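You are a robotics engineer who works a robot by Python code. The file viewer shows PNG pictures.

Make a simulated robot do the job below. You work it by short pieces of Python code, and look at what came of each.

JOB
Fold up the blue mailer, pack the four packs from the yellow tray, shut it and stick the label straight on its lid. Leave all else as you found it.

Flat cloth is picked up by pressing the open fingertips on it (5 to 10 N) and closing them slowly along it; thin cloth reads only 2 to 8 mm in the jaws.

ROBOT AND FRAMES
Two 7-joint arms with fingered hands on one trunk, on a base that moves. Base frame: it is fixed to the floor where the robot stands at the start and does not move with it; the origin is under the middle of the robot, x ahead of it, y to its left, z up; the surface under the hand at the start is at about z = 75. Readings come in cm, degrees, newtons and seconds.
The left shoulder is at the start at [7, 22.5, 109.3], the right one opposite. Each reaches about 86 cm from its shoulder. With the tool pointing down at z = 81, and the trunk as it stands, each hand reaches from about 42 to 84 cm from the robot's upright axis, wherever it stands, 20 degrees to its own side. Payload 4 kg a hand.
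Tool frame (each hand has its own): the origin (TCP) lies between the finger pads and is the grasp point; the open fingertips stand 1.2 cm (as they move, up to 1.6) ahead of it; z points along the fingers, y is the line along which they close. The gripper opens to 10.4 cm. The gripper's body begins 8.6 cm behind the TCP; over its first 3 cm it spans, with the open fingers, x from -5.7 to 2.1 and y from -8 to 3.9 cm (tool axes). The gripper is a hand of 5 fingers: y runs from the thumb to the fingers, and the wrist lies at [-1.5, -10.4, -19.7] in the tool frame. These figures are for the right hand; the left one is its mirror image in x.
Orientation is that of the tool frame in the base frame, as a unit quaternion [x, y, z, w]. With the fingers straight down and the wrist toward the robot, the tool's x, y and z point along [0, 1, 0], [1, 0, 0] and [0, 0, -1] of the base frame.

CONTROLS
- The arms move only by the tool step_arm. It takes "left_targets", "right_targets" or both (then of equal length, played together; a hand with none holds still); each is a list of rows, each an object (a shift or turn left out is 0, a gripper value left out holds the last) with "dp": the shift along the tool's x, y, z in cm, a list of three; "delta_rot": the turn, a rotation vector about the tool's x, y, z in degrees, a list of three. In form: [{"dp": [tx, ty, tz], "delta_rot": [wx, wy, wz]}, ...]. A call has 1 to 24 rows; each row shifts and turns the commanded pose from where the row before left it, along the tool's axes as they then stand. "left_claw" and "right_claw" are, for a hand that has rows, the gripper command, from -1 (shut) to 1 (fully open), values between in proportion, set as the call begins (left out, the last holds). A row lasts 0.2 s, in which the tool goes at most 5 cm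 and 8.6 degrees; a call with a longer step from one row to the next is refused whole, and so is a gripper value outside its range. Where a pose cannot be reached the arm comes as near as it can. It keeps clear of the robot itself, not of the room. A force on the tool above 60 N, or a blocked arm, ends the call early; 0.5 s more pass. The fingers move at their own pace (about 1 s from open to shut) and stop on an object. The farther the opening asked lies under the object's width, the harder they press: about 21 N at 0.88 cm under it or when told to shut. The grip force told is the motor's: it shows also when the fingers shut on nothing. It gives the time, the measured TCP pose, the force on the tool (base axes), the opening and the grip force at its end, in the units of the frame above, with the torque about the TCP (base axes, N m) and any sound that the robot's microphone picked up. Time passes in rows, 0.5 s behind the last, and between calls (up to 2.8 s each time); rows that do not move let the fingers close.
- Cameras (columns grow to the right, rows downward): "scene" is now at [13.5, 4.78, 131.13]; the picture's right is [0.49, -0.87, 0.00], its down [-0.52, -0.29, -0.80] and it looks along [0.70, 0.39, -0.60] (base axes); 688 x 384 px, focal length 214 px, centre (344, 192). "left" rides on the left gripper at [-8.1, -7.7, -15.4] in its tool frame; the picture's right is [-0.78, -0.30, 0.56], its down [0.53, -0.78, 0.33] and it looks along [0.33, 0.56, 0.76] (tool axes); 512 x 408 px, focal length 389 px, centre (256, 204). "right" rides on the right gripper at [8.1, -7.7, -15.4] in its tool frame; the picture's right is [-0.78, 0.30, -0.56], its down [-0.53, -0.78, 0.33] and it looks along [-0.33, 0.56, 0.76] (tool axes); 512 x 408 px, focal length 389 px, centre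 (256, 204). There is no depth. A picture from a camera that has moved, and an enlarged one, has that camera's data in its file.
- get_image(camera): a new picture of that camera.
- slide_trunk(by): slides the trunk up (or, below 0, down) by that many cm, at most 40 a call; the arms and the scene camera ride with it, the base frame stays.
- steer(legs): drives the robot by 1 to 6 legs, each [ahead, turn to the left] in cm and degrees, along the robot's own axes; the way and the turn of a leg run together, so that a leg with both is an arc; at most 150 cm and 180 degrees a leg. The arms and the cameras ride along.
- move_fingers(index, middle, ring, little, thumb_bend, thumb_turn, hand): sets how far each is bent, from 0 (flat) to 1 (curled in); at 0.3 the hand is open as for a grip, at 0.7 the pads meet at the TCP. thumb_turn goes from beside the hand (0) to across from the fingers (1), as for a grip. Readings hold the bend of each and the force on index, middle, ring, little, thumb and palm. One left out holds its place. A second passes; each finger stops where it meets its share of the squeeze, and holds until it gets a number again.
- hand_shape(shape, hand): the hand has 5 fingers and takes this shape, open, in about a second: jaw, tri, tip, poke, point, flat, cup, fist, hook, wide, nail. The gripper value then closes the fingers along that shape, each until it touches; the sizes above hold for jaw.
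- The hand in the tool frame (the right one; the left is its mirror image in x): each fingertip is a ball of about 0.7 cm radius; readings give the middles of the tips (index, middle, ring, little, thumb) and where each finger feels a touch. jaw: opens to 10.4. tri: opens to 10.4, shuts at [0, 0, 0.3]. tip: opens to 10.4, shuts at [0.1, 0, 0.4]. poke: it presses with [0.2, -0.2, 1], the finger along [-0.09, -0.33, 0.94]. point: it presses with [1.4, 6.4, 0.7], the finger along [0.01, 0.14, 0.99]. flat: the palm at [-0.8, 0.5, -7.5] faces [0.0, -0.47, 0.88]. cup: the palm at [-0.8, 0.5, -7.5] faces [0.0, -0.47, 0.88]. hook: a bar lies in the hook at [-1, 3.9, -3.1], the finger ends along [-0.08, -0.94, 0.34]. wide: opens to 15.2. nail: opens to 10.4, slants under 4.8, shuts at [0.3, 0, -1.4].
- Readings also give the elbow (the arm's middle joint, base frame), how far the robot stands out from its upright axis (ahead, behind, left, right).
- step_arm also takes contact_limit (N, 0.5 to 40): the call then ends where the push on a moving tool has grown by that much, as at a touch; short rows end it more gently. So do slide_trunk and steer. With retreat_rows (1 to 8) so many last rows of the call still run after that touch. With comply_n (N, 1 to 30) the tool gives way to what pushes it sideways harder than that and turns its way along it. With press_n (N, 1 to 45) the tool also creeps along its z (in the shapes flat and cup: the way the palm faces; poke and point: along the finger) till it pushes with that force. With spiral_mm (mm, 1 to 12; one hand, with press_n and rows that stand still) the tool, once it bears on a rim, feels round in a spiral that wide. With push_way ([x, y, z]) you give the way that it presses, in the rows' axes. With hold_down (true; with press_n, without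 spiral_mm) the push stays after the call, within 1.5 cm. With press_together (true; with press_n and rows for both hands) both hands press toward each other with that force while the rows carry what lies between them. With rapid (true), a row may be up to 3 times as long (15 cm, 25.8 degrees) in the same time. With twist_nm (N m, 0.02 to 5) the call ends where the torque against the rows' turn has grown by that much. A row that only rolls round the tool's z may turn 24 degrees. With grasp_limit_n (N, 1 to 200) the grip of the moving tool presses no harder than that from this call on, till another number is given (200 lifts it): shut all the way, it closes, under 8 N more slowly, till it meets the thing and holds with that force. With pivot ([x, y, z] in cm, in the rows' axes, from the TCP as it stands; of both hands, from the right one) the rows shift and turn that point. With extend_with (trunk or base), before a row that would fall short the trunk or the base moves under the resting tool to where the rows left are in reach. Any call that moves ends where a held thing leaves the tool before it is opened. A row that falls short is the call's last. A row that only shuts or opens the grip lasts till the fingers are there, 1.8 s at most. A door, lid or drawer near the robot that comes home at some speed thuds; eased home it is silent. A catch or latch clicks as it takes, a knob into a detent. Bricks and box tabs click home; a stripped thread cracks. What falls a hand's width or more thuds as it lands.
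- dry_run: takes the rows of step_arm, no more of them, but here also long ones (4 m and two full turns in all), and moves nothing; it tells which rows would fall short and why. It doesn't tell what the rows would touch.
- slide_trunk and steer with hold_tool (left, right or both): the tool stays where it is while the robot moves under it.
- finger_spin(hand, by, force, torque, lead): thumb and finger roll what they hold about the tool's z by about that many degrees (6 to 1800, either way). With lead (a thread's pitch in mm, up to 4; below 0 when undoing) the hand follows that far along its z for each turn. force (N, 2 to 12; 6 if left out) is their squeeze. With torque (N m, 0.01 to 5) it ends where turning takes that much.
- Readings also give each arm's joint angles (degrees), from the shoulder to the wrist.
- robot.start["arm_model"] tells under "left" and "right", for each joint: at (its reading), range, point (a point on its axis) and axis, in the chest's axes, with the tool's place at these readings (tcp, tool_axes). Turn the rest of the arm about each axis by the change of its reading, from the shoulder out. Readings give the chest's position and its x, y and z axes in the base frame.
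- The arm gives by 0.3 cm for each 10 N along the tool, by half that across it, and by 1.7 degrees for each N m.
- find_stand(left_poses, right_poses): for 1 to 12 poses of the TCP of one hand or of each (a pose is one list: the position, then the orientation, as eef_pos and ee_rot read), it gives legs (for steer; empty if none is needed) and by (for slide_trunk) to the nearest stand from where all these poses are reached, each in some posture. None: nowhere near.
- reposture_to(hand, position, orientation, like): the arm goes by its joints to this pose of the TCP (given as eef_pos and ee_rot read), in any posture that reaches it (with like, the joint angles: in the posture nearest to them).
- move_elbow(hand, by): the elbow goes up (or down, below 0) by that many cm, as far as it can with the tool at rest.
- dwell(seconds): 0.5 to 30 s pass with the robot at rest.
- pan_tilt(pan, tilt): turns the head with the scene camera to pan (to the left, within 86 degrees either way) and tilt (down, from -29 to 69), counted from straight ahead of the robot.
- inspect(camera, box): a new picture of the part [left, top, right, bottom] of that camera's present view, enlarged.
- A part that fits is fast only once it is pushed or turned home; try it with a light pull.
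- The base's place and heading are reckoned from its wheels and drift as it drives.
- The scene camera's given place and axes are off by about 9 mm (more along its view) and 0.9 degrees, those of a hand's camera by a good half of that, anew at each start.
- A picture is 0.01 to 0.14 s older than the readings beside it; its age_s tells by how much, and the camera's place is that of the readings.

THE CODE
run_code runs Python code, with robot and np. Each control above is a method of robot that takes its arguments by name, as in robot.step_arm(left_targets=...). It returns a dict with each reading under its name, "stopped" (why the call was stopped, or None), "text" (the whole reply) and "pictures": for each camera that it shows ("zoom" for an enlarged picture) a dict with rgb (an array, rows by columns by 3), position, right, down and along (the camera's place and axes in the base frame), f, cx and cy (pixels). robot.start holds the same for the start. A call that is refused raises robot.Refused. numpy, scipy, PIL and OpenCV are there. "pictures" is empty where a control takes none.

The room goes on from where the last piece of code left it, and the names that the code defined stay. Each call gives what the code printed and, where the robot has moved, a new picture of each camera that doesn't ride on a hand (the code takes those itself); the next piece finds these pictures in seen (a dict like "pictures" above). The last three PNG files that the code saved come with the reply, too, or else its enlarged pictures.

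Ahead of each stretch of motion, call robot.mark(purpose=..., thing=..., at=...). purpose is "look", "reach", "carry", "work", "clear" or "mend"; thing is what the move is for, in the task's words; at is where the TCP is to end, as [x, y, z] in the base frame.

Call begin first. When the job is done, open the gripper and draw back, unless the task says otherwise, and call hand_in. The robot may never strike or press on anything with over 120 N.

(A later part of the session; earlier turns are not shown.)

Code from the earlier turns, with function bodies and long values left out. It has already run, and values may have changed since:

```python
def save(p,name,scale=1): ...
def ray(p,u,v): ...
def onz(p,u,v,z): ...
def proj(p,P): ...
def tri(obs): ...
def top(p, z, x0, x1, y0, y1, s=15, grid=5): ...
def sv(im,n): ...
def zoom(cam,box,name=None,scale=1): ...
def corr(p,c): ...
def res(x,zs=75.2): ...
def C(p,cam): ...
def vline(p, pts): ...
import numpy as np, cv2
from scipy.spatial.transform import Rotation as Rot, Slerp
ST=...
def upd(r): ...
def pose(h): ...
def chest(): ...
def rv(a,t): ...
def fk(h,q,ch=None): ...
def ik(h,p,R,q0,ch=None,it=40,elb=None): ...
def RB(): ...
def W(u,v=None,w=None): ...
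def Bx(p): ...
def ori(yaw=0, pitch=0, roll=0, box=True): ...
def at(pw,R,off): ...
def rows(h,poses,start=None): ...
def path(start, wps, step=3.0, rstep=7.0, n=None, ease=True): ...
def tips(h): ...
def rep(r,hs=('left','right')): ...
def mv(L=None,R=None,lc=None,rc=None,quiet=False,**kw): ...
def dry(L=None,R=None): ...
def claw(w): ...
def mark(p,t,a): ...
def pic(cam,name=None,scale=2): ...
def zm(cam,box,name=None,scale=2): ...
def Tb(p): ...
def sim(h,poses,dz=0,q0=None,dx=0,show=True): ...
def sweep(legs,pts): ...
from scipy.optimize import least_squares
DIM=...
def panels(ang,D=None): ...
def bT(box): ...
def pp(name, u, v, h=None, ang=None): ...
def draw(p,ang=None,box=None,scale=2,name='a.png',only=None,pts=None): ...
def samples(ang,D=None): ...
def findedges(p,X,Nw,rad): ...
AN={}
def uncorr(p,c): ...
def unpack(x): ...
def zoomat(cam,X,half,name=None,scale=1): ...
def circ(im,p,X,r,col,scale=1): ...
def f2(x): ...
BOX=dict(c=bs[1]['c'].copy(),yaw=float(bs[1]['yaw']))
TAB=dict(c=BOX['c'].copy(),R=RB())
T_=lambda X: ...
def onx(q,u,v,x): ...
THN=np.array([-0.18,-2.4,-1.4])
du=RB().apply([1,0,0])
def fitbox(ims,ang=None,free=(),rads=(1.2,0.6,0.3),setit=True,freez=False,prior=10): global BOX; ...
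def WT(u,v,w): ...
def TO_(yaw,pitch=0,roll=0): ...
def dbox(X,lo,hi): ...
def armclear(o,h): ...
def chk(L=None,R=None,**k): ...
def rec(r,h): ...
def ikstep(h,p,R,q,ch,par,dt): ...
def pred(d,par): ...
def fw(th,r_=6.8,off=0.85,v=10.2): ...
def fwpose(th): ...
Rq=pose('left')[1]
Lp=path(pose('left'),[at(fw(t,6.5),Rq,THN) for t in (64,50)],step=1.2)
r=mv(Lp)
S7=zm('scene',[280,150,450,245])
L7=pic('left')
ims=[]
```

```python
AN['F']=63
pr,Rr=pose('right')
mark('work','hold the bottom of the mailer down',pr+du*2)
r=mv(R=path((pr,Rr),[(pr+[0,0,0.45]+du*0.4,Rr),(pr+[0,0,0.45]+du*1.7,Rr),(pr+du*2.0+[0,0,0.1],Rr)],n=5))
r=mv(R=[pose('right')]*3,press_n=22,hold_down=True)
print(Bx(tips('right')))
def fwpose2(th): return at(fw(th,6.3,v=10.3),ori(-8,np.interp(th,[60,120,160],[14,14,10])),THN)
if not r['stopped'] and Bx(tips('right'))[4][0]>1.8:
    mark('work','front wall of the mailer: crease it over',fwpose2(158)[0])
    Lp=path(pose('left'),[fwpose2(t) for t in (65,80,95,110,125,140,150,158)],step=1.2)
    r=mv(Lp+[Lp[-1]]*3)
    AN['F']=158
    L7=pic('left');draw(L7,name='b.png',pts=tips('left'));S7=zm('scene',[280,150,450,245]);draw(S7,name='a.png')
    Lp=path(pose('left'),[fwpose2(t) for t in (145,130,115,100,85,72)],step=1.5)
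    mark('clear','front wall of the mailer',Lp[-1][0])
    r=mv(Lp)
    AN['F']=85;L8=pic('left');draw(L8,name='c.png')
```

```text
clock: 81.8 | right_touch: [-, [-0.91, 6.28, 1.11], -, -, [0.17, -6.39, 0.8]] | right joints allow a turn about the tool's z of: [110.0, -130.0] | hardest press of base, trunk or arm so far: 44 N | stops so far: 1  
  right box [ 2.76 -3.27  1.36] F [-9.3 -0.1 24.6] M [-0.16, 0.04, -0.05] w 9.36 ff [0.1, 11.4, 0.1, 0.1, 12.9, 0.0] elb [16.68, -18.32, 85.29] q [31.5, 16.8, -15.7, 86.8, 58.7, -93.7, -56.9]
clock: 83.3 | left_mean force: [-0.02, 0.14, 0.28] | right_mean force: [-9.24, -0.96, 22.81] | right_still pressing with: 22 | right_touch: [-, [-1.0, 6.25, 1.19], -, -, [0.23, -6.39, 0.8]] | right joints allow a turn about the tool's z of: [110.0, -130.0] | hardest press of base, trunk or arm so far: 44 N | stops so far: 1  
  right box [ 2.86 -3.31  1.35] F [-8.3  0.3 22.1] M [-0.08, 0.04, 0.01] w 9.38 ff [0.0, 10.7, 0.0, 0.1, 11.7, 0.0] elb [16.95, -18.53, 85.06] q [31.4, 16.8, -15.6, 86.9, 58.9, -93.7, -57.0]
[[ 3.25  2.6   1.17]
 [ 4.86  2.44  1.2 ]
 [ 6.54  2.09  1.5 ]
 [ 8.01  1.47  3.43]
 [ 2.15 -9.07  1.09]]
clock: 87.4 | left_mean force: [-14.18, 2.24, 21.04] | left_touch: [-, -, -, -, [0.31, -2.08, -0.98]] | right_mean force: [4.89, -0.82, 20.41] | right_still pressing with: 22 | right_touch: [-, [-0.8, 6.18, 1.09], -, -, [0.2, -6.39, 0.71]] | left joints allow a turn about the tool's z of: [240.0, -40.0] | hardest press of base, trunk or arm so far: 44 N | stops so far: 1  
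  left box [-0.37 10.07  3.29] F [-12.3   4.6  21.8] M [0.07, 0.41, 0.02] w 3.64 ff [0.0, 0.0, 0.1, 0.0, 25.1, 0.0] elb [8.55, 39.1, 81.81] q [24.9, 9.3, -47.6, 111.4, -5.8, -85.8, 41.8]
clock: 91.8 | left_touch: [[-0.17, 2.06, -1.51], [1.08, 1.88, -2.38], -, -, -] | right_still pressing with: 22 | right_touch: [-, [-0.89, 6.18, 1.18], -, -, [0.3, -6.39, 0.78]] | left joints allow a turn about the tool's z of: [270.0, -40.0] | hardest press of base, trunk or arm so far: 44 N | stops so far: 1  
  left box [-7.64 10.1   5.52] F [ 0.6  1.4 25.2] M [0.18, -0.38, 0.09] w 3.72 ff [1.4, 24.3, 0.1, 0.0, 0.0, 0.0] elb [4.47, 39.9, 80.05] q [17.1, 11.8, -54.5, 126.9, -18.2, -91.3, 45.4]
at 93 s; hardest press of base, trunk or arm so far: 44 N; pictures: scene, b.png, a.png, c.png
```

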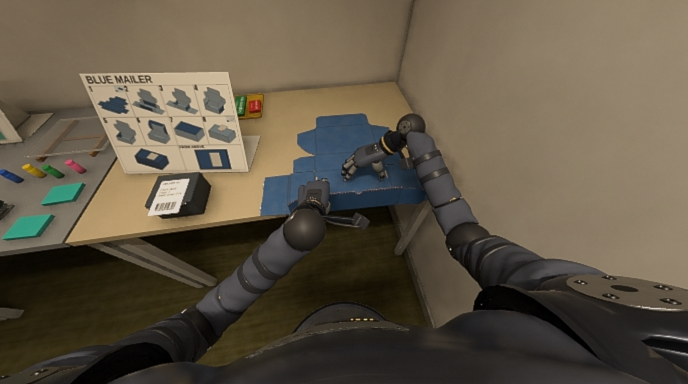

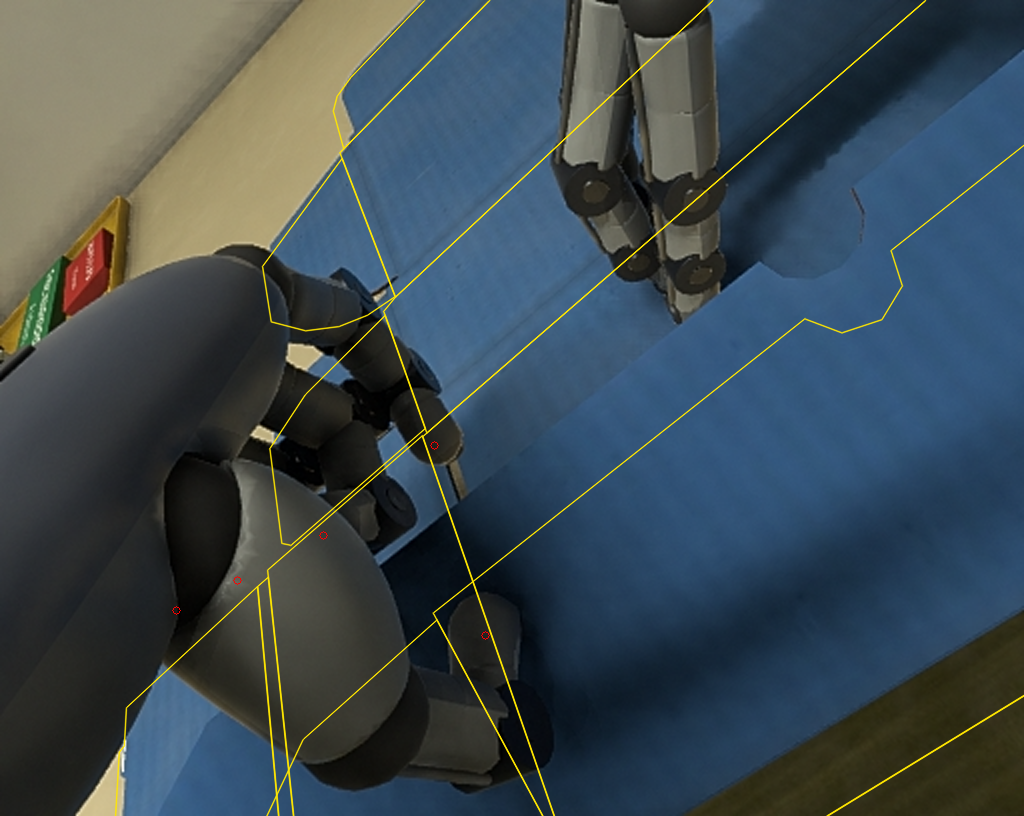

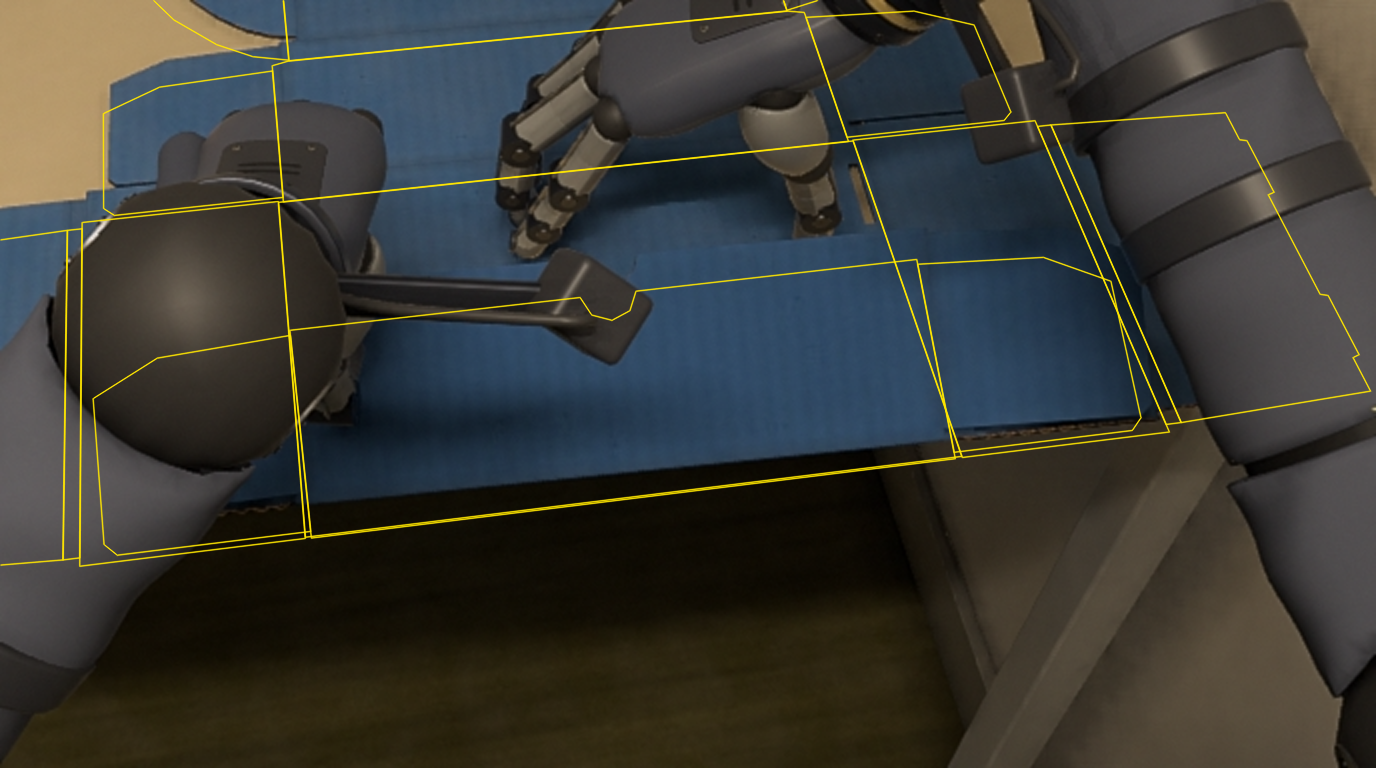

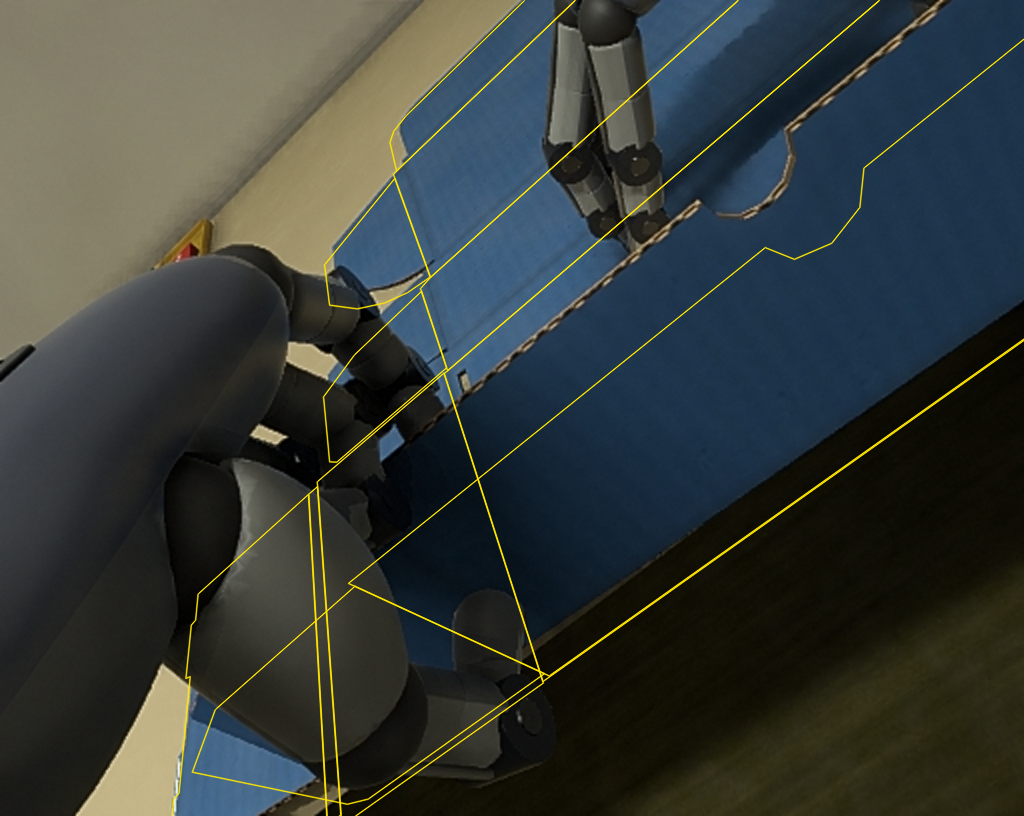

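```python
pl,Rl=pose('left')
mark('clear','front wall of the mailer',pl+[0,0,4])
r=mv(path((pl,Rl),[(pl+[0,0,2.0],Rl),(pl+RB().apply([-1,3,4.5]),Rl)],n=6));rep(r,['right'])
BOX['c']=BOX['c']+du*0.8;BOX['yaw']-=2;AN['F']=95
S7=zm('scene',[230,105,450,275]);fitbox([S7]);draw(S7,name='a.png')
L8=pic('left');draw(L8,name='b.png');R8=pic('right');draw(R8,name='c.png')
```

```text
clock: 95.3 | right_still pressing with: 22 | right_touch: [-, [-0.89, 6.15, 1.12], -, -, [0.49, -6.5, 0.69]] | left joints allow a turn about the tool's z of: [270.0, -40.0] | hardest press of base, trunk or arm so far: 44 N | stops so far: 1  
  left box [-8.93 13.14  8.76] F [-0.8  0.5 -0.5] M [0.0, 0.0, 0.01] w 3.65 ff [0.0, 0.0, 0.0, 0.0, 0.0, 0.0] elb [4.94, 41.16, 81.0] q [18.4, 13.9, -50.4, 134.6, -12.6, -98.5, 41.7]
clock: 95.3 | right_still pressing with: 22 | right_touch: [-, [-0.89, 6.15, 1.12], -, -, [0.49, -6.5, 0.69]] | left joints allow a turn about the tool's z of: [270.0, -40.0] | hardest press of base, trunk or arm so far: 44 N | stops so far: 1  
  right box [ 3.22 -3.3   1.39] F [-0.8 -0.2 22. ] M [0.22, -0.12, 0.18] w 9.4 ff [0.1, 13.1, 0.0, 0.0, 9.2, 0.0] elb [17.01, -18.33, 85.11] q [31.8, 16.8, -15.8, 86.3, 58.9, -93.4, -57.8]
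fit n [82] rms 0.76 T pos [-19.4   -0.18  -0.  ] yaw 3.39 {}
at 99 s; hardest press of base, trunk or arm so far: 44 N; pictures: scene, a.png, b.png, c.png
```

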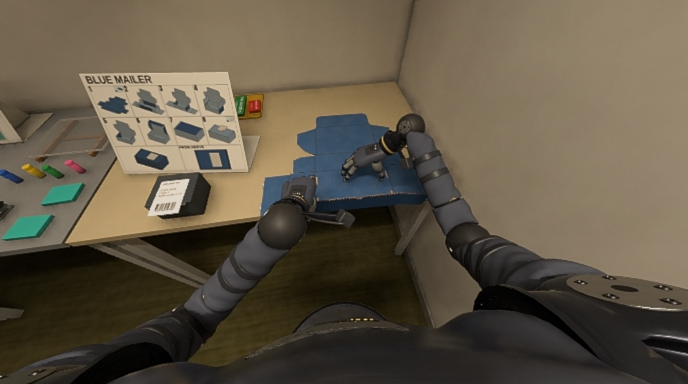

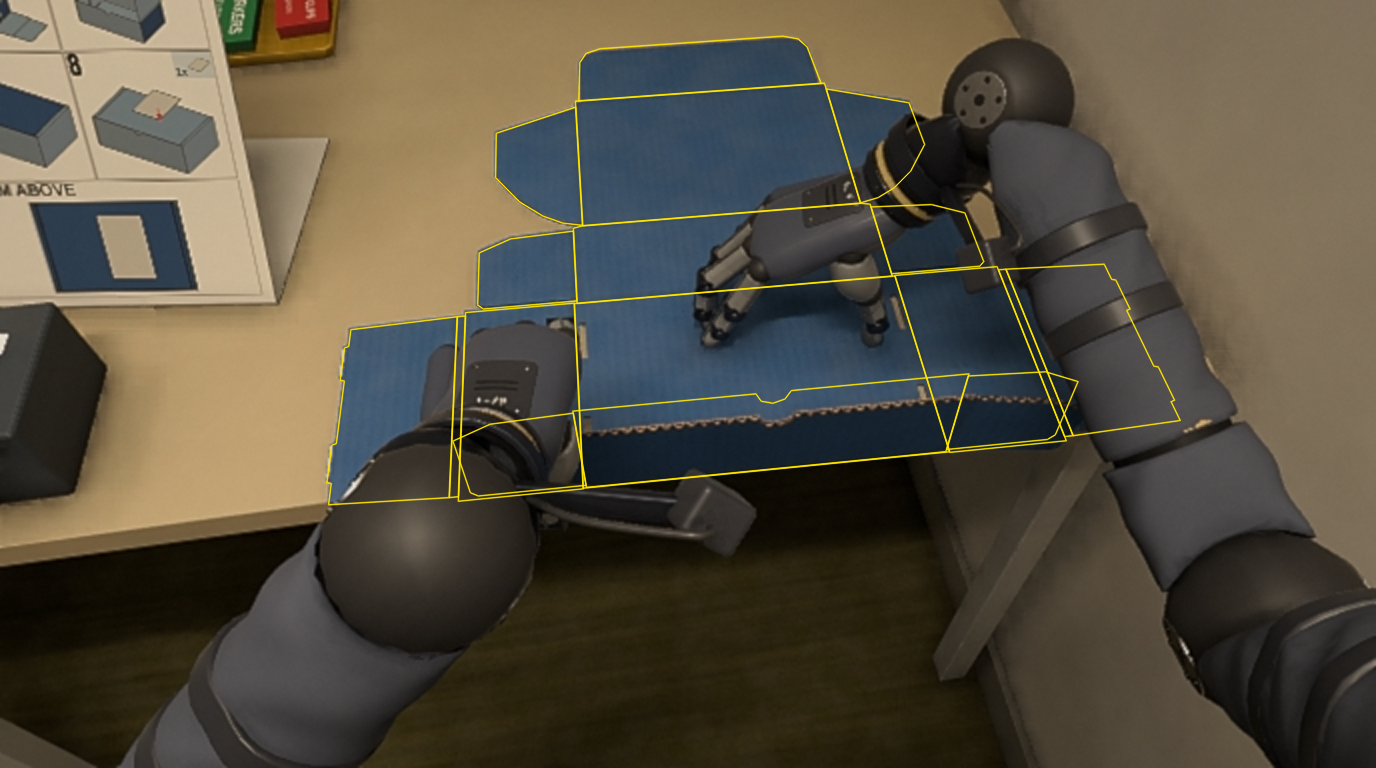

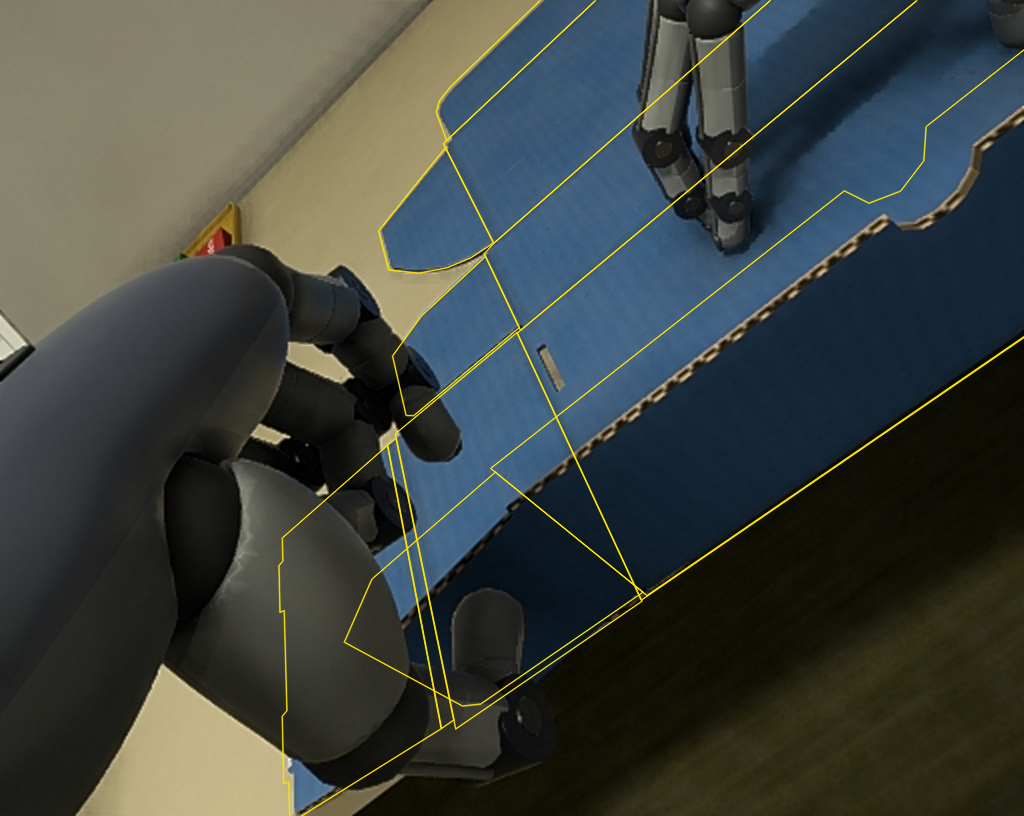

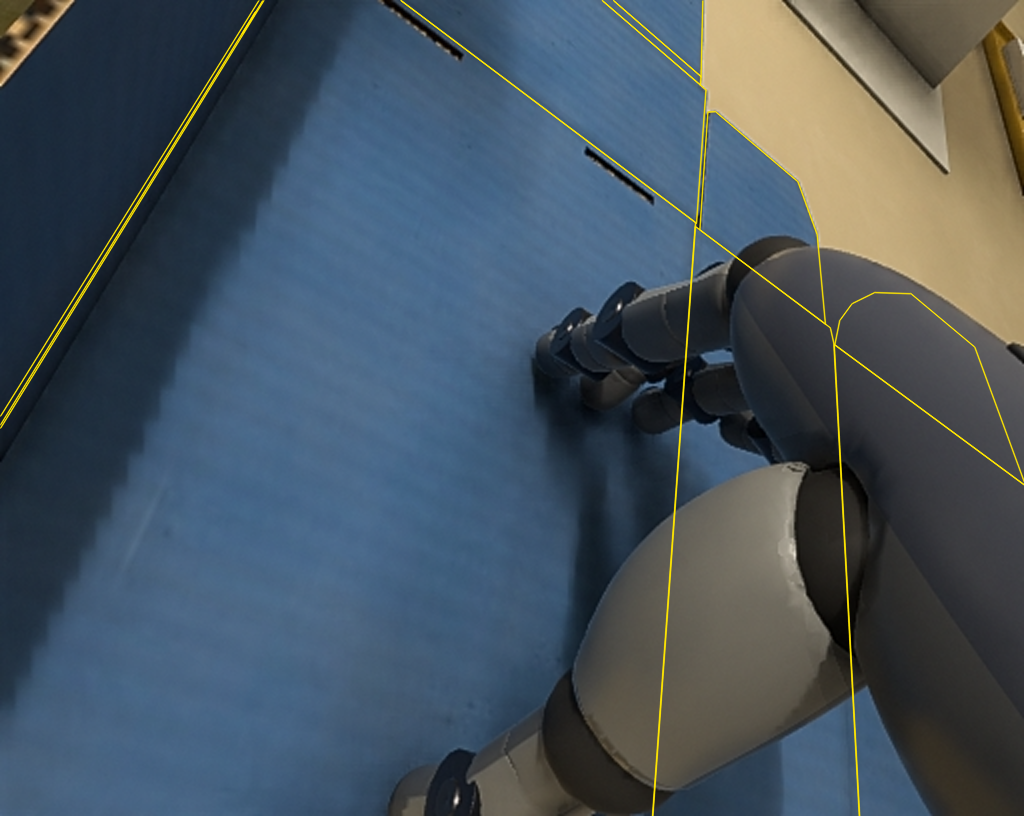

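```python
def fitang(picks,free,ang=None,box=False,setit=True):
    # picks: (picture, px, py in the 2x image, panel, u, v[, h])
    a0=dict(AN if ang is None else ang)
    def un(x):
        a=dict(a0);a.update(zip(free,x[3:]));return dict(c=BOX['c']+[x[0],x[1],0],yaw=BOX['yaw']+x[2]),a
    def f(x):
        b,a=un(x);T=bT(b);r=[]
        for k in picks:
            X=(T@np.r_[pp(k[3],k[4],k[5],k[6] if len(k)>6 else DIM['t']/2,a),1])[:3];p=k[0]
            r+=list((proj(p,X)-[k[1]/2,k[2]/2])*np.linalg.norm(X-p['position'])/p['f'])
        return np.r_[r,x[:3]*(0.03 if box else 100),(x[3:]-[a0.get(k,0) for k in free])*0.001]
    s=least_squares(f,np.r_[0,0,0,[a0.get(k,0) for k in free]]);b,a=un(s.x)
    print({k:round(a[k],1) for k in free},'shift',s.x[:3].round(2),'res cm',s.fun[:2*len(picks)].round(2))
    if setit:
        AN.update(a)
        if box: BOX.update(b)
    return a
fitang([(L7,762,262,'F',-16.22,1.1,0),(L7,852,188,'F',-16.22,-1.1,0)],['F'],ang={'F':150},setit=False)
fitang([(L8,885,217,'F',-16.22,1.1),(L8,975,145,'F',-16.22,-1.1)],['F'])
print(Bx(tips('right')))
```

```text
{'F': np.float64(143.4)} shift [ 0.  0. -0.] res cm [0.28 0.13 0.39 0.12]
{'F': np.float64(84.6)} shift [ 0. -0.  0.] res cm [-0.04  0.03 -0.07  0.14]
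[[ 2.54  2.76  1.21]
 [ 4.16  2.51  1.22]
 [ 5.84  2.35  1.57]
 [ 7.31  1.78  3.52]
 [ 1.42 -9.    1.16]]
at 99 s; hardest press of base, trunk or arm so far: 44 N; pictures: none, as the robot has not moved
```

```python
pr,Rr=pose('right')
def onxh(h,q,u,v,x):
    p_,R_=pose(h);o,d=ray(q,u/2,v/2);o=R_.inv().apply(o-p_);d=R_.inv().apply(d);return o+d*(x-o[0])/d[0]
zh=zm('scene',[330,115,440,190],'a.png');zl=zm('left',[290,0,512,150],'b.png')
for n,u,v,x in(('iPIP',735,150,1.4),('iDIP',733,207,1.35),('itip',732,238,0.6),('iMCP',712,15,0.7),('mPIP',662,150,-0.3),('mDIP',690,203,-0.35)): print(n,onxh('right',L8,u,v,x))
print(ST['right_fingertips'],ST['right_bend'])
```

```text
iPIP [ 1.4   4.1  -3.42]
iDIP [ 1.35  5.1  -1.33]
itip [0.6  5.68 0.52]
iMCP [ 0.7   2.72 -7.67]
mPIP [-0.3   6.13 -4.07]
mDIP [-0.35  6.31 -1.34]
[[0.59, 5.89, 0.36], [-1.05, 5.86, 0.37], [-2.74, 5.93, 0.05], [-4.3, 5.62, -1.89], [0.14, -5.91, 0.05]] [0.3, 0.3, 0.3, 0.3, 0.38, 0.97]
at 102 s; hardest press of base, trunk or arm so far: 44 N; pictures: a.png, b.png
```

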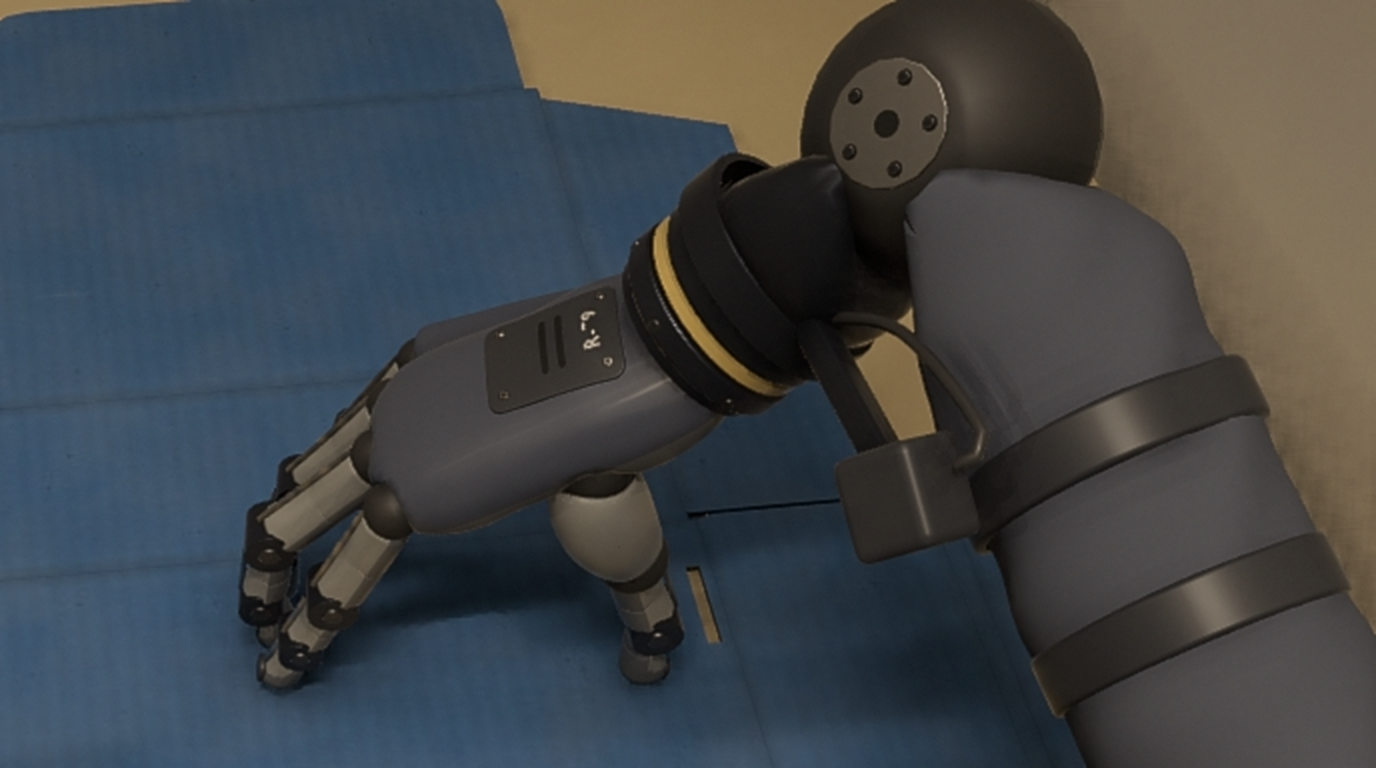

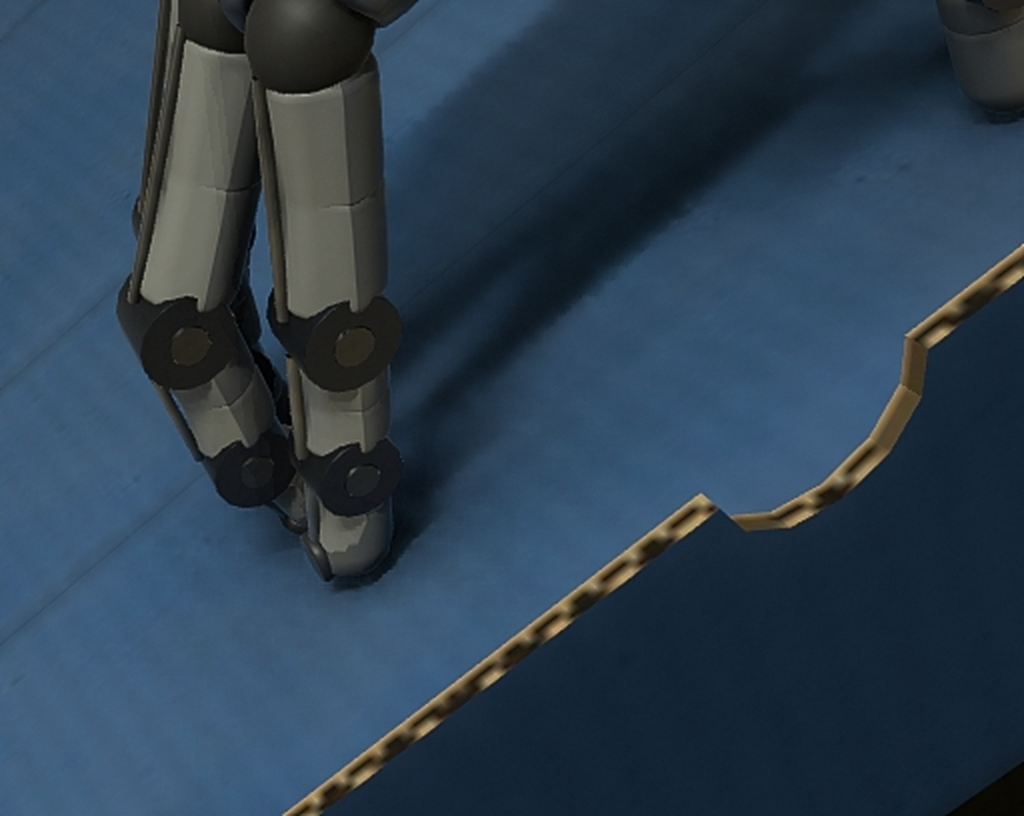

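```python
lib4=r'''
MCP=np.array([[0.6,2.6,-7.7],[-1.15,3.2,-8.2],[-2.85,2.9,-8.1],[-4.4,2.1,-8.3]]);LEN=np.array([[4.5,2.3,1.9],[5.0,2.6,2.0],[4.8,2.4,1.9],[3.8,1.9,1.8]])
def chain(b,tip,Ls,sg,k=0.75):
    d=tip-b;D_=min(np.linalg.norm(d),Ls.sum()-1e-3);a=np.linspace(0,2.0,200)
    X=Ls[0]+Ls[1]*np.cos(a)+Ls[2]*np.cos(a*(1+k));Y=Ls[1]*np.sin(a)+Ls[2]*np.sin(a*(1+k));i=np.argmin(abs(np.hypot(X,Y)-D_));a=a[i];off=np.arctan2(Y[i],X[i])
    e=d/np.linalg.norm(d);n=np.cross([1,0,0],e)*sg;n/=np.linalg.norm(n)   # side to which it curls
    p1=b+Ls[0]*(np.cos(-off)*e+np.sin(-off)*n);p2=p1+Ls[1]*(np.cos(a-off)*e+np.sin(a-off)*n);return [b,p1,p2,tip]
def jaw(w):
    y=w/2+0.72;z=np.interp(w,[0,3,6,9,10.4],[0.4,0.7,0.7,0.45,0.35])
    return np.array([[0.6,y,z],[-1.1,y,z+0.03],[-2.8,y+.05,z-.4],[-4.3,y,z-2.0],[0,-y,z-0.12]])
def handS(h,ft=None):
    # spheres (tool frame): centre, radius, name; ft are fingertips of that hand as read
    ft=np.array(ST[h+'_fingertips'] if ft is None else ft,float);m=np.array([-1,1,1]) if h=='left' else np.ones(3);ft=ft*m
    S=[]
    def cap(a,b,r0,r1,n,k=None):
        a=np.array(a,float);b=np.array(b,float);k=k or max(2,int(np.linalg.norm(b-a)/(0.8*min(r0,r1)))+2)
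        for t in np.linspace(0,1,k): S.append((a+(b-a)*t,r0+(r1-r0)*t,n))
    for i,n in enumerate(('index','middle','ring','little')):
        c=chain(MCP[i],ft[i],LEN[i],1);cap(c[0],c[1],.95,.85,n);cap(c[1],c[2],.85,.75,n);cap(c[2],c[3],.72,.68,n)
        cap(MCP[i]+[0.2*(i==0),-1.0,-0.55],[0.2-1.15*i,-4.6,-11.9],1.4,1.8,'palm')
    c=chain(np.array([0,-3.6,-9.3]),ft[4],np.array([4.6,2.9,2.6]),-1,1.6);cap(c[0]+(c[1]-c[0])*.15,c[0]+(c[1]-c[0])*.55,1.6,1.75,'thenar');cap(c[1]-(c[1]-c[0])*.2,c[1],1.4,1.1,'thumb');cap(c[1],c[2],.95,.85,'thumb');cap(c[2],c[3],.8,.75,'thumb')
    cap([-1.5,-7.0,-14.9],[-1.5,-10.4,-19.7],3.6,4.4,'wrist',3);cap([8.5,-8.4,-16.3],[8.6,-8.5,-16.5],2.2,2.2,'cam',2);cap([1,-8.3,-16.6],[7,-8.7,-16.8],1.1,1.1,'cam')
    return np.array([s[0] for s in S])*m,np.array([s[1] for s in S]),np.array([s[2] for s in S])
def mirror(h,ft): return np.array(ft)*([-1,1,1] if h=='left' else 1)
def drawhand(im,p,h,ps=None,ft=None,scale=2,col=(0,255,0)):
    pos,R=ps or pose(h);X,r,n=handS(h,ft);X=pos+R.apply(X)
    for x,rr in zip(X,r):
        w=(x-p['position'])@p['along']
        if w>rr+1: circ(im,p,x,rr,col,scale)
    return im
def sdpoly(Q,Pl):
    Pl=np.array(Pl,float);A=Pl;B=np.roll(Pl,-1,0);d=B-A;t=np.clip(((Q[:,None]-A)*d).sum(-1)/(d*d).sum(-1),0,1)
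    dist=np.linalg.norm(Q[:,None]-A-t[...,None]*d,axis=-1).min(1)
    c=((A[:,1]>Q[:,None,1])!=(B[:,1]>Q[:,None,1]))&(Q[:,None,0]<d[:,0]*(Q[:,None,1]-A[:,1])/(d[:,1]+1e-12)+A[:,0])
    return np.where(c.sum(1)%2==1,0,dist)
def body(h,ps,ft=None,pts=None,HS=None):
    X,r,n=HS or handS(h,ft);X=ps[0]+ps[1].apply(X)
    if pts is not None:
        t=np.linspace(0,1,10)[:,None];X=np.vstack([X,pts[3]+(pts[5]-pts[3])*t]);r=np.r_[r,np.linspace(5.2,4.4,10)];n=np.r_[n,['forearm']*10]
    return X,r,n
def gaps(bd,ang,Tbox=None,lim=1.0,env=True):
    X,r,n=bd;Tbox=bT(BOX) if Tbox is None else Tbox;out=[]
    for k,(T,Pl,_) in panels(ang).items():
        M=np.linalg.inv(Tbox@T);Y=X@M[:3,:3].T+M[:3,3];d=np.hypot(sdpoly(Y[:,:2],Pl),Y[:,2]-DIM['t']/2)-r-DIM['t']/2
        for nm in np.unique(n[d<lim]): out.append((k,str(nm),round(float(d[n==nm].min()),1)))
    if env:
        Y=Tb(X);a=(Y[:,0]+7.2)*0.6+Y[:,2]*0.8;b=(Y[:,0]+7.2)*0.8-Y[:,2]*0.6
        dc=dbox(np.c_[a,Y[:,1],b],[0,34.3,0],[31,77,0.6])
        for k,d,l in(('WALL',Y[:,1]+34.4,3),('TABLE',dbox(Y,[-24.9,-34,-3],[45,90,0]),0.5),('STAND',dbox(Y,[-25.5,46,0],[-11.3,58.2,7.2]),3),('CARD',dc,3),('FOOT',dbox(Y,[-7,32,0],[12,77,0.4]),1)):
            d=d-r
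            for nm in np.unique(n[d<l]): out.append((k,str(nm),round(float(d[n==nm].min()),1)))
    return out
def hh(b1,b2):
    d=np.linalg.norm(b1[0][:,None]-b2[0][None],axis=-1)-b1[1][:,None]-b2[1][None];i,j=np.unravel_index(d.argmin(),d.shape);return (str(b1[2][i]),str(b2[2][j]),round(float(d.min()),1))
def fmt(g): return ' '.join('%s/%s:%.1f'%x for x in g)
'''
open('lib4.py','w').write(lib4);exec(lib4)
im=draw(zh,name=None,only=['none']);sv(drawhand(im,zh,'right'),'a.png')
im=draw(L8,name=None,only=['none']);drawhand(im,L8,'left');sv(drawhand(im,L8,'right'),'b.png')
im=draw(R8,name=None,only=['none']);sv(drawhand(im,R8,'right'),'c.png')
```

```text
at 102 s; hardest press of base, trunk or arm so far: 44 N; pictures: a.png, b.png, c.png
```

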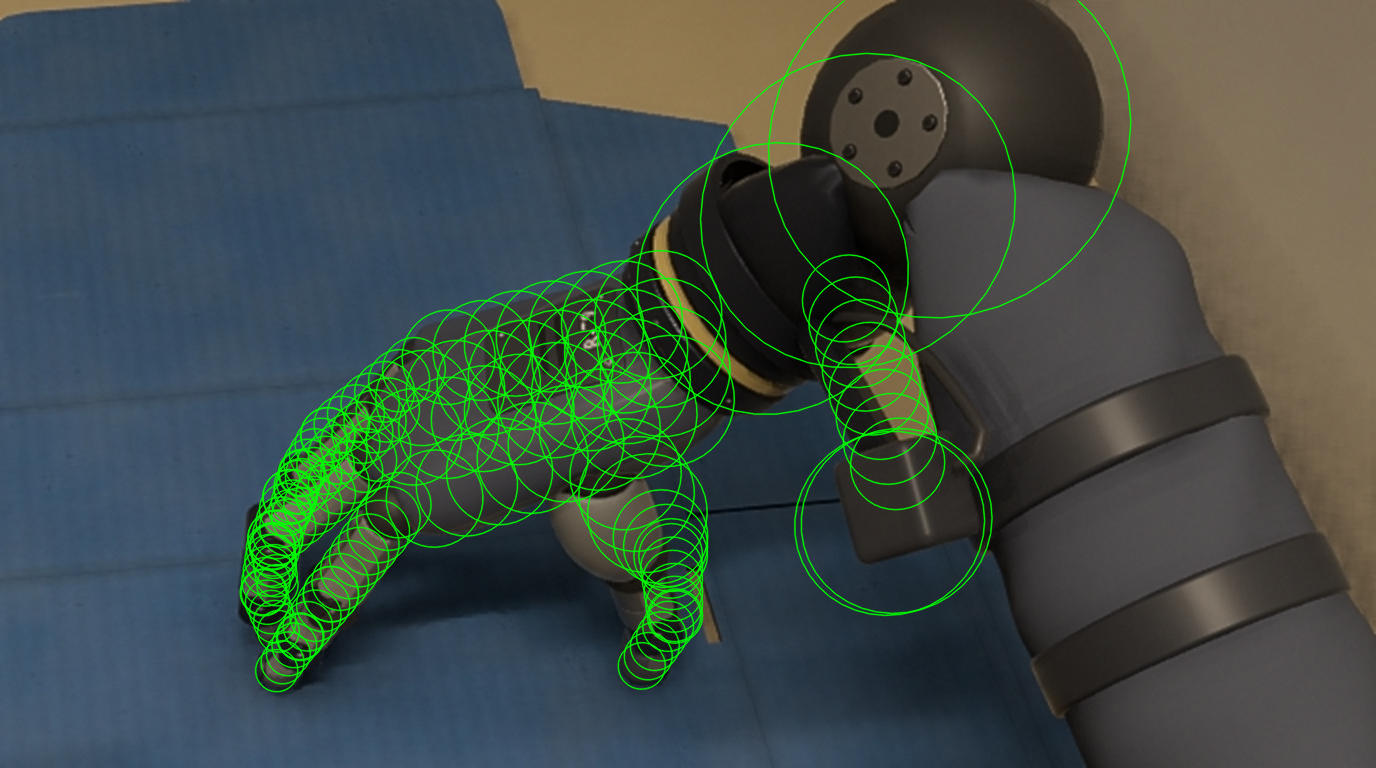

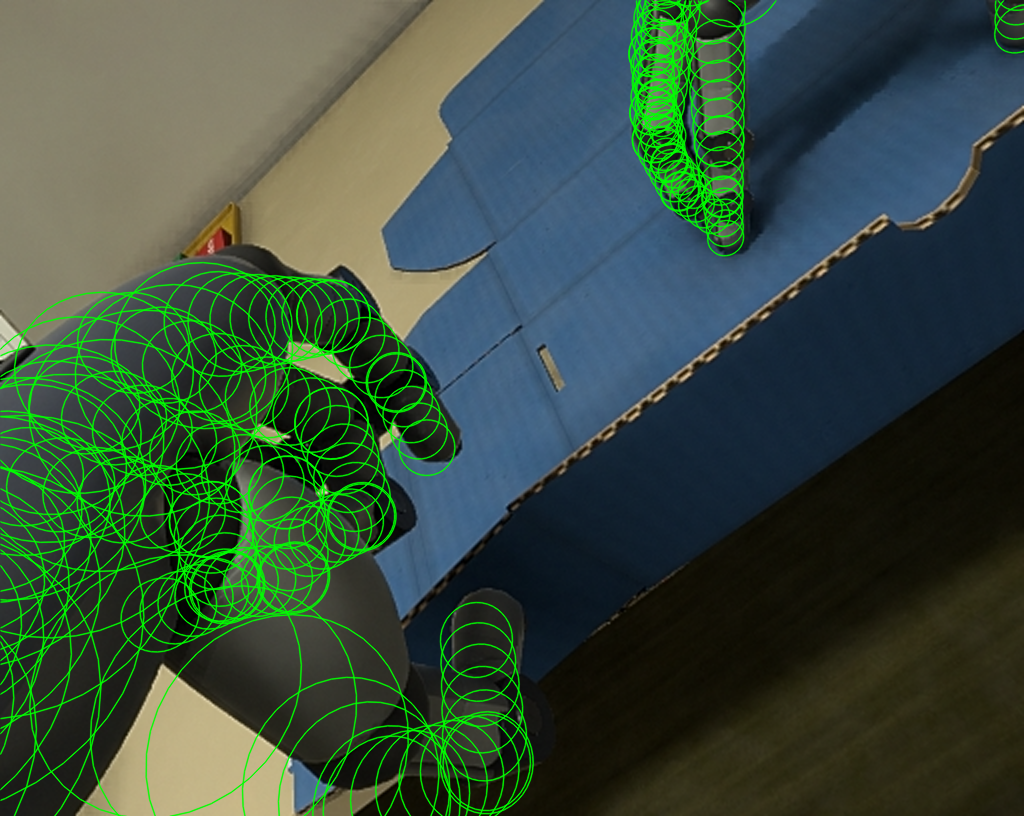

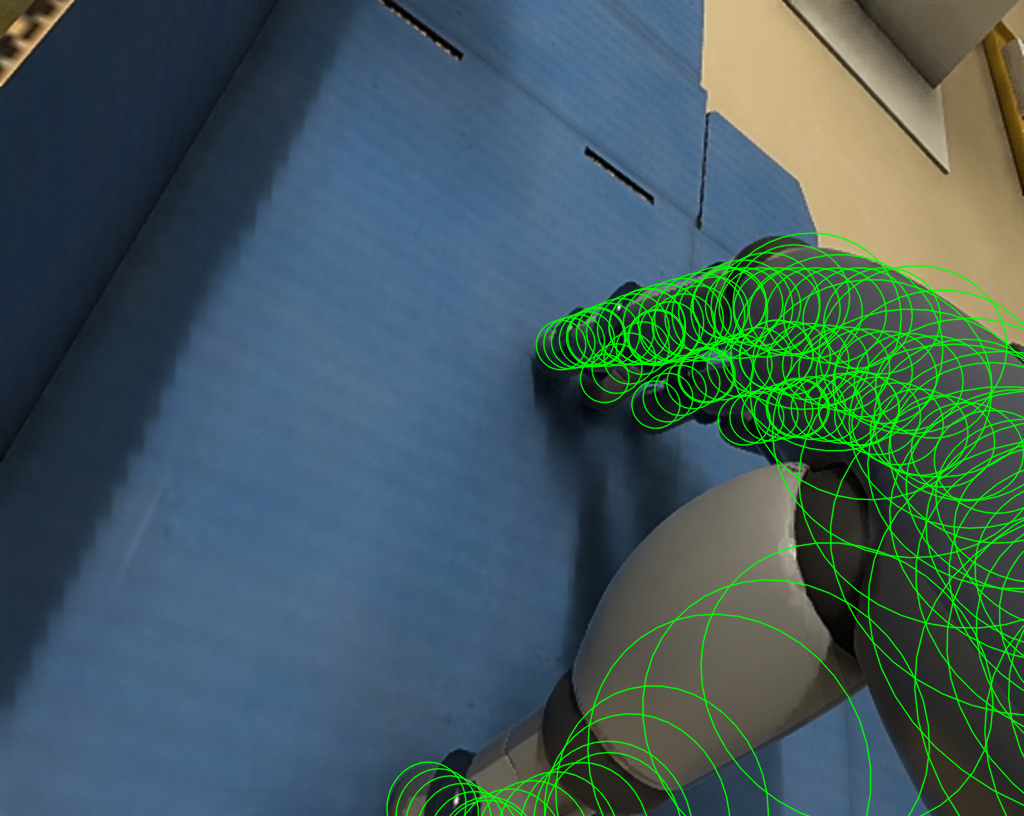

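```python
for n,u,v,x in(('CMC',835,560,0),('thenar',700,622,0),('MCP',600,722,0),('IP',456,800,0.9)): print(n,onxh('right',R8,u,v,x))
for n,u,v,x in(('CMC',190,545,0),('thenar',285,625,0),('MCP',375,725,0),('IP',530,712,-0.9)): print(n,onxh('left',L8,u,v,x))
for n,u,v,x in(('CMC',608,478,0),('thenar',610,525,0),('MCP',640,580,0),('IP',657,640,0.9)): print(n,onxh('right',zh,u,v,x))
```

```text
CMC [-0.   -2.33 -8.54]
thenar [ 0.   -2.91 -6.24]
MCP [ 0.   -4.37 -4.41]
IP [ 0.9  -5.96 -2.34]
CMC [ 0.   -1.81 -8.27]
thenar [ 0.   -2.87 -6.63]
MCP [ 0.   -4.4  -5.02]
IP [-0.9  -4.44 -1.66]
CMC [ 0.   -3.46 -8.52]
thenar [ 0.   -3.84 -6.49]
MCP [ 0.   -5.17 -4.03]
IP [ 0.9  -5.94 -2.24]
at 102 s; hardest press of base, trunk or arm so far: 44 N; pictures: none, as the robot has not moved
```

```python
lib4=lib4.replace("chain(np.array([0,-3.6,-9.3]),ft[4],np.array([4.6,2.9,2.6]),-1,1.6)","chain(np.array([0,-2.5,-8.6]),ft[4],np.array([4.3,2.8,2.5]),-1,3.0)").replace("3.6,4.4,'wrist'","3.4,3.9,'wrist'").replace("np.linspace(5.2,4.4,10)","np.linspace(5.0,4.2,10)").replace("a=np.linspace(0,2.0,200)","a=np.linspace(0,2.0 if k<1 else 0.65,200)").replace("cap(c[0]+(c[1]-c[0])*.15,c[0]+(c[1]-c[0])*.55,1.6,1.75,'thenar')","cap(c[0]+(c[1]-c[0])*.1,c[0]+(c[1]-c[0])*.5,1.4,1.6,'thenar')")
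open('lib4.py','w').write(lib4);exec(lib4)
DIM['t']=0.16
def edge_u(v):  # table edge in box coordinates
    a=Bx(WT(-24.9,-20,0));b=Bx(WT(-24.9,20,0));return a[0]+(b[0]-a[0])*(v-a[1])/(b[1]-a[1])
print([round(edge_u(v),2) for v in(-20,0,5,20)])
def tilt(beta):
    M=np.eye(4);R=rv(TAB['R'].apply([0,-1,0]),np.radians(beta));p=WT(-24.9,0,0.1);M[:3,:3]=R;M[:3,3]=p-R@p;return M
def tf(M,ps): return (M[:3,:3]@ps[0]+M[:3,3],Rot.from_matrix(M[:3,:3])*ps[1])
PT=mirror('left',[[1.35,6.3,0.0],[-0.9,-0.4,-4.7],[-2.5,-0.7,-5.5],[-3.6,-0.9,-6.1],[0,-1.5,-2.5]]);HSp=handS('left',PT)
def behind(beta,phi,R,r_=7.2,v=10.8):
    X=(tilt(beta)@bT(BOX)@np.r_[pp('B',8.2+r_,v,-0.7,{'B':phi}),1])[:3];return at(X,R,PT[0])
qL=np.array(ST['left_joint angles'])
for beta,phi in((40,-8),(50,-8),(25,40),(0,92),(0,118),(0,146)):
    ang=dict(AN,B=phi,lid=-4 if beta else 0);ok=[]
    for yaw in(-130,-110,-90,-70,-50):
        for pit in(0,15,30,45,60):
            for roll in(-75,-60,-45,-30,-15,0,15):
                R=ori(yaw,pit,0);R=Rot.from_rotvec(RB().apply([0,-1,0])*np.radians(roll))*R
                ps=behind(beta,phi,R);g=[x for x in gaps(body('left',ps,HS=HSp),ang,tilt(beta)@bT(BOX),0.2) if not(x[0]=='B' and x[1]=='index' and x[2]>-0.15)]
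                if g: continue
                q,e,er,pts=ik('left',ps[0],ps[1],[45,20,-30,60,-40,-80,60],it=30)
                if e>0.3 or er>1: continue
                g=[x for x in gaps(body('left',ps,HS=HSp,pts=pts),ang,tilt(beta)@bT(BOX),1.0) if x[1]=='forearm']
                if not g: ok.append((yaw,pit,roll,int(q[3])))
    print(beta,phi,ok)
```

```text
[np.float64(-4.73), np.float64(-5.51), np.float64(-5.7), np.float64(-6.28)]
40 -8 []
50 -8 []
25 40 []
0 92 [(-90, 0, -15, 19), (-90, 15, -15, 24), (-70, 0, -30, 27), (-70, 15, -45, 16), (-70, 15, -30, 48), (-50, 15, -60, 28), (-50, 30, -75, 40), (-50, 30, -60, 60)]
0 118 [(-130, 0, 15, 47), (-110, 0, 0, 42), (-110, 0, 15, 66), (-110, 15, 0, 24), (-110, 15, 15, 53), (-110, 30, 15, 30), (-90, 0, -15, 44), (-90, 0, 0, 67), (-90, 0, 15, 83), (-90, 15, -30, 7), (-90, 15, -15, 46), (-90, 15, 0, 63), (-90, 15, 15, 76), (-90, 30, 15, 65), (-70, 0, -30, 48), (-70, 0, -15, 69), (-70, 0, 0, 85), (-70, 15, -45, 43), (-70, 15, -30, 62), (-70, 15, -15, 75), (-70, 15, 0, 86), (-50, 0, -45, 45), (-50, 0, -30, 68), (-50, 15, -60, 48), (-50, 15, -45, 68), (-50, 30, -75, 56), (-50, 30, -60, 71), (-50, 30, -45, 84)]
0 146 [(-130, 0, 15, 58), (-110, 0, -15, 13), (-110, 0, 0, 54), (-110, 0, 15, 75), (-110, 15, 0, 42), (-110, 15, 15, 63), (-110, 30, 15, 44), (-90, 0, -30, 25), (-90, 0, -15, 56), (-90, 0, 0, 75), (-90, 0, 15, 90), (-90, 15, 0, 71), (-90, 15, 15, 83), (-70, 0, -45, 31), (-70, 0, -30, 59), (-70, 0, -15, 77), (-70, 0, 0, 91), (-70, 0, 15, 102), (-70, 15, -60, 31), (-70, 15, -45, 54), (-70, 15, -30, 69), (-70, 15, -15, 82), (-70, 15, 0, 92), (-70, 15, 15, 99), (-50, 0, -60, 22), (-50, 0, -45, 56), (-50, 0, -30, 76), (-50, 0, -15, 92), (-50, 15, -75, 33), (-50, 15, -60, 59), (-50, 15, -45, 76), (-50, 15, -30, 89), (-50,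 15, -15, 100), (-50, 30, -75, 64), (-50, 30, -60, 78), (-50, 30, -45, 89), (-50, 30, -30, 98), (-50, 30, -15, 103)]
at 102 s; hardest press of base, trunk or arm so far: 44 N; pictures: none, as the robot has not moved
```

```python
def Lori(th,gam,psi,lag):
    t=np.radians(th-lag);er=np.array([np.cos(t),0,np.sin(t)]);n=np.array([np.sin(t),0,-np.cos(t)]);v=np.array([0,1.,0])
    R=np.stack([np.cross(n,-v),n,-v],1)
    R=rv(np.cross(-v,-n),np.radians(gam))@R      # fingers turn into the wall
    R=rv(np.cross(-v,-er),np.radians(psi))@R     # fingers turn toward the hinge
    return RB()*Rot.from_matrix(R)
def evalL(beta,phi,lid,gam,psi,lag,ft,HS,r_=7.4,v=11.9,q0=None,lim=0.15):
    ang=dict(AN,B=phi,lid=lid);Tb_=tilt(beta)@bT(BOX)
    X=(Tb_@np.r_[pp('B',8.2+r_,v,-0.7,ang),1])[:3];ps=at(X,Lori(beta+phi,gam,psi,lag),ft[0])
    g=[x for x in gaps(body('left',ps,HS=HS),ang,Tb_,lim) if not(x[0] in('B','eBL') and x[1] in('index','middle') and x[2]>-0.15)]
    return ps,g,ang,Tb_
for op in (2.0,4.0):
  ft=mirror('left',jaw(op));HS=handS('left',ft);print('opening',op)
  for beta,phi,lid in((25,-16,-9),(0,30,-8),(0,60,-4),(0,90,0),(0,120,0),(0,146,-25)):
    ok=[]
    for gam in(0,15,30,45,60):
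        for psi in(0,15,30,45):
            for lag in(0,15,30,45):
                ps,g,ang,Tb_=evalL(beta,phi,lid,gam,psi,lag,ft,HS)
                g=[x for x in g if not(x[0]=='eBL' and x[2]>-0.6)]
                if g: continue
                q,e,er,pts=ik('left',ps[0],ps[1],[45,20,-30,60,-40,-80,60],it=30)
                if e>0.3 or er>1: continue
                g=[x for x in gaps(body('left',ps,HS=HS,pts=pts),ang,Tb_,1.0) if x[1]=='forearm']
                if not g: ok.append((gam,psi,lag))
    print(beta,phi,ok)
```

```text
opening 2.0
25 -16 [(0, 15, 0)]
0 30 []
0 60 [(0, 15, 0), (0, 30, 0), (15, 15, 0), (15, 30, 0)]
0 90 [(0, 15, 0), (0, 30, 0), (15, 0, 0), (15, 15, 0), (15, 30, 0), (30, 15, 0), (30, 30, 0), (45, 30, 0)]
0 120 [(0, 30, 0), (15, 15, 0), (15, 30, 0), (30, 15, 0), (30, 30, 0), (45, 15, 0), (45, 30, 0), (60, 15, 0), (60, 30, 0)]
0 146 [(15, 30, 0), (30, 15, 0), (30, 30, 0), (45, 15, 0), (45, 30, 0), (60, 15, 0), (60, 30, 0)]
opening 4.0
25 -16 [(0, 15, 0)]
0 30 []
0 60 [(0, 15, 0), (0, 30, 0), (15, 15, 0), (15, 30, 0)]
0 90 [(0, 15, 0), (0, 30, 0), (15, 0, 0), (15, 15, 0), (15, 30, 0), (30, 15, 0), (30, 30, 0), (45, 30, 0)]
0 120 [(0, 30, 0), (15, 15, 0), (15, 30, 0), (30, 15, 0), (30, 30, 0), (45, 15, 0), (45, 30, 0), (60, 15, 0), (60, 30, 0)]
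0 146 [(30, 30, 0), (45, 15, 0), (45, 30, 0), (60, 15, 0), (60, 30, 0)]
at 102 s; hardest press of base, trunk or arm so far: 44 N; pictures: none, as the robot has not moved
```

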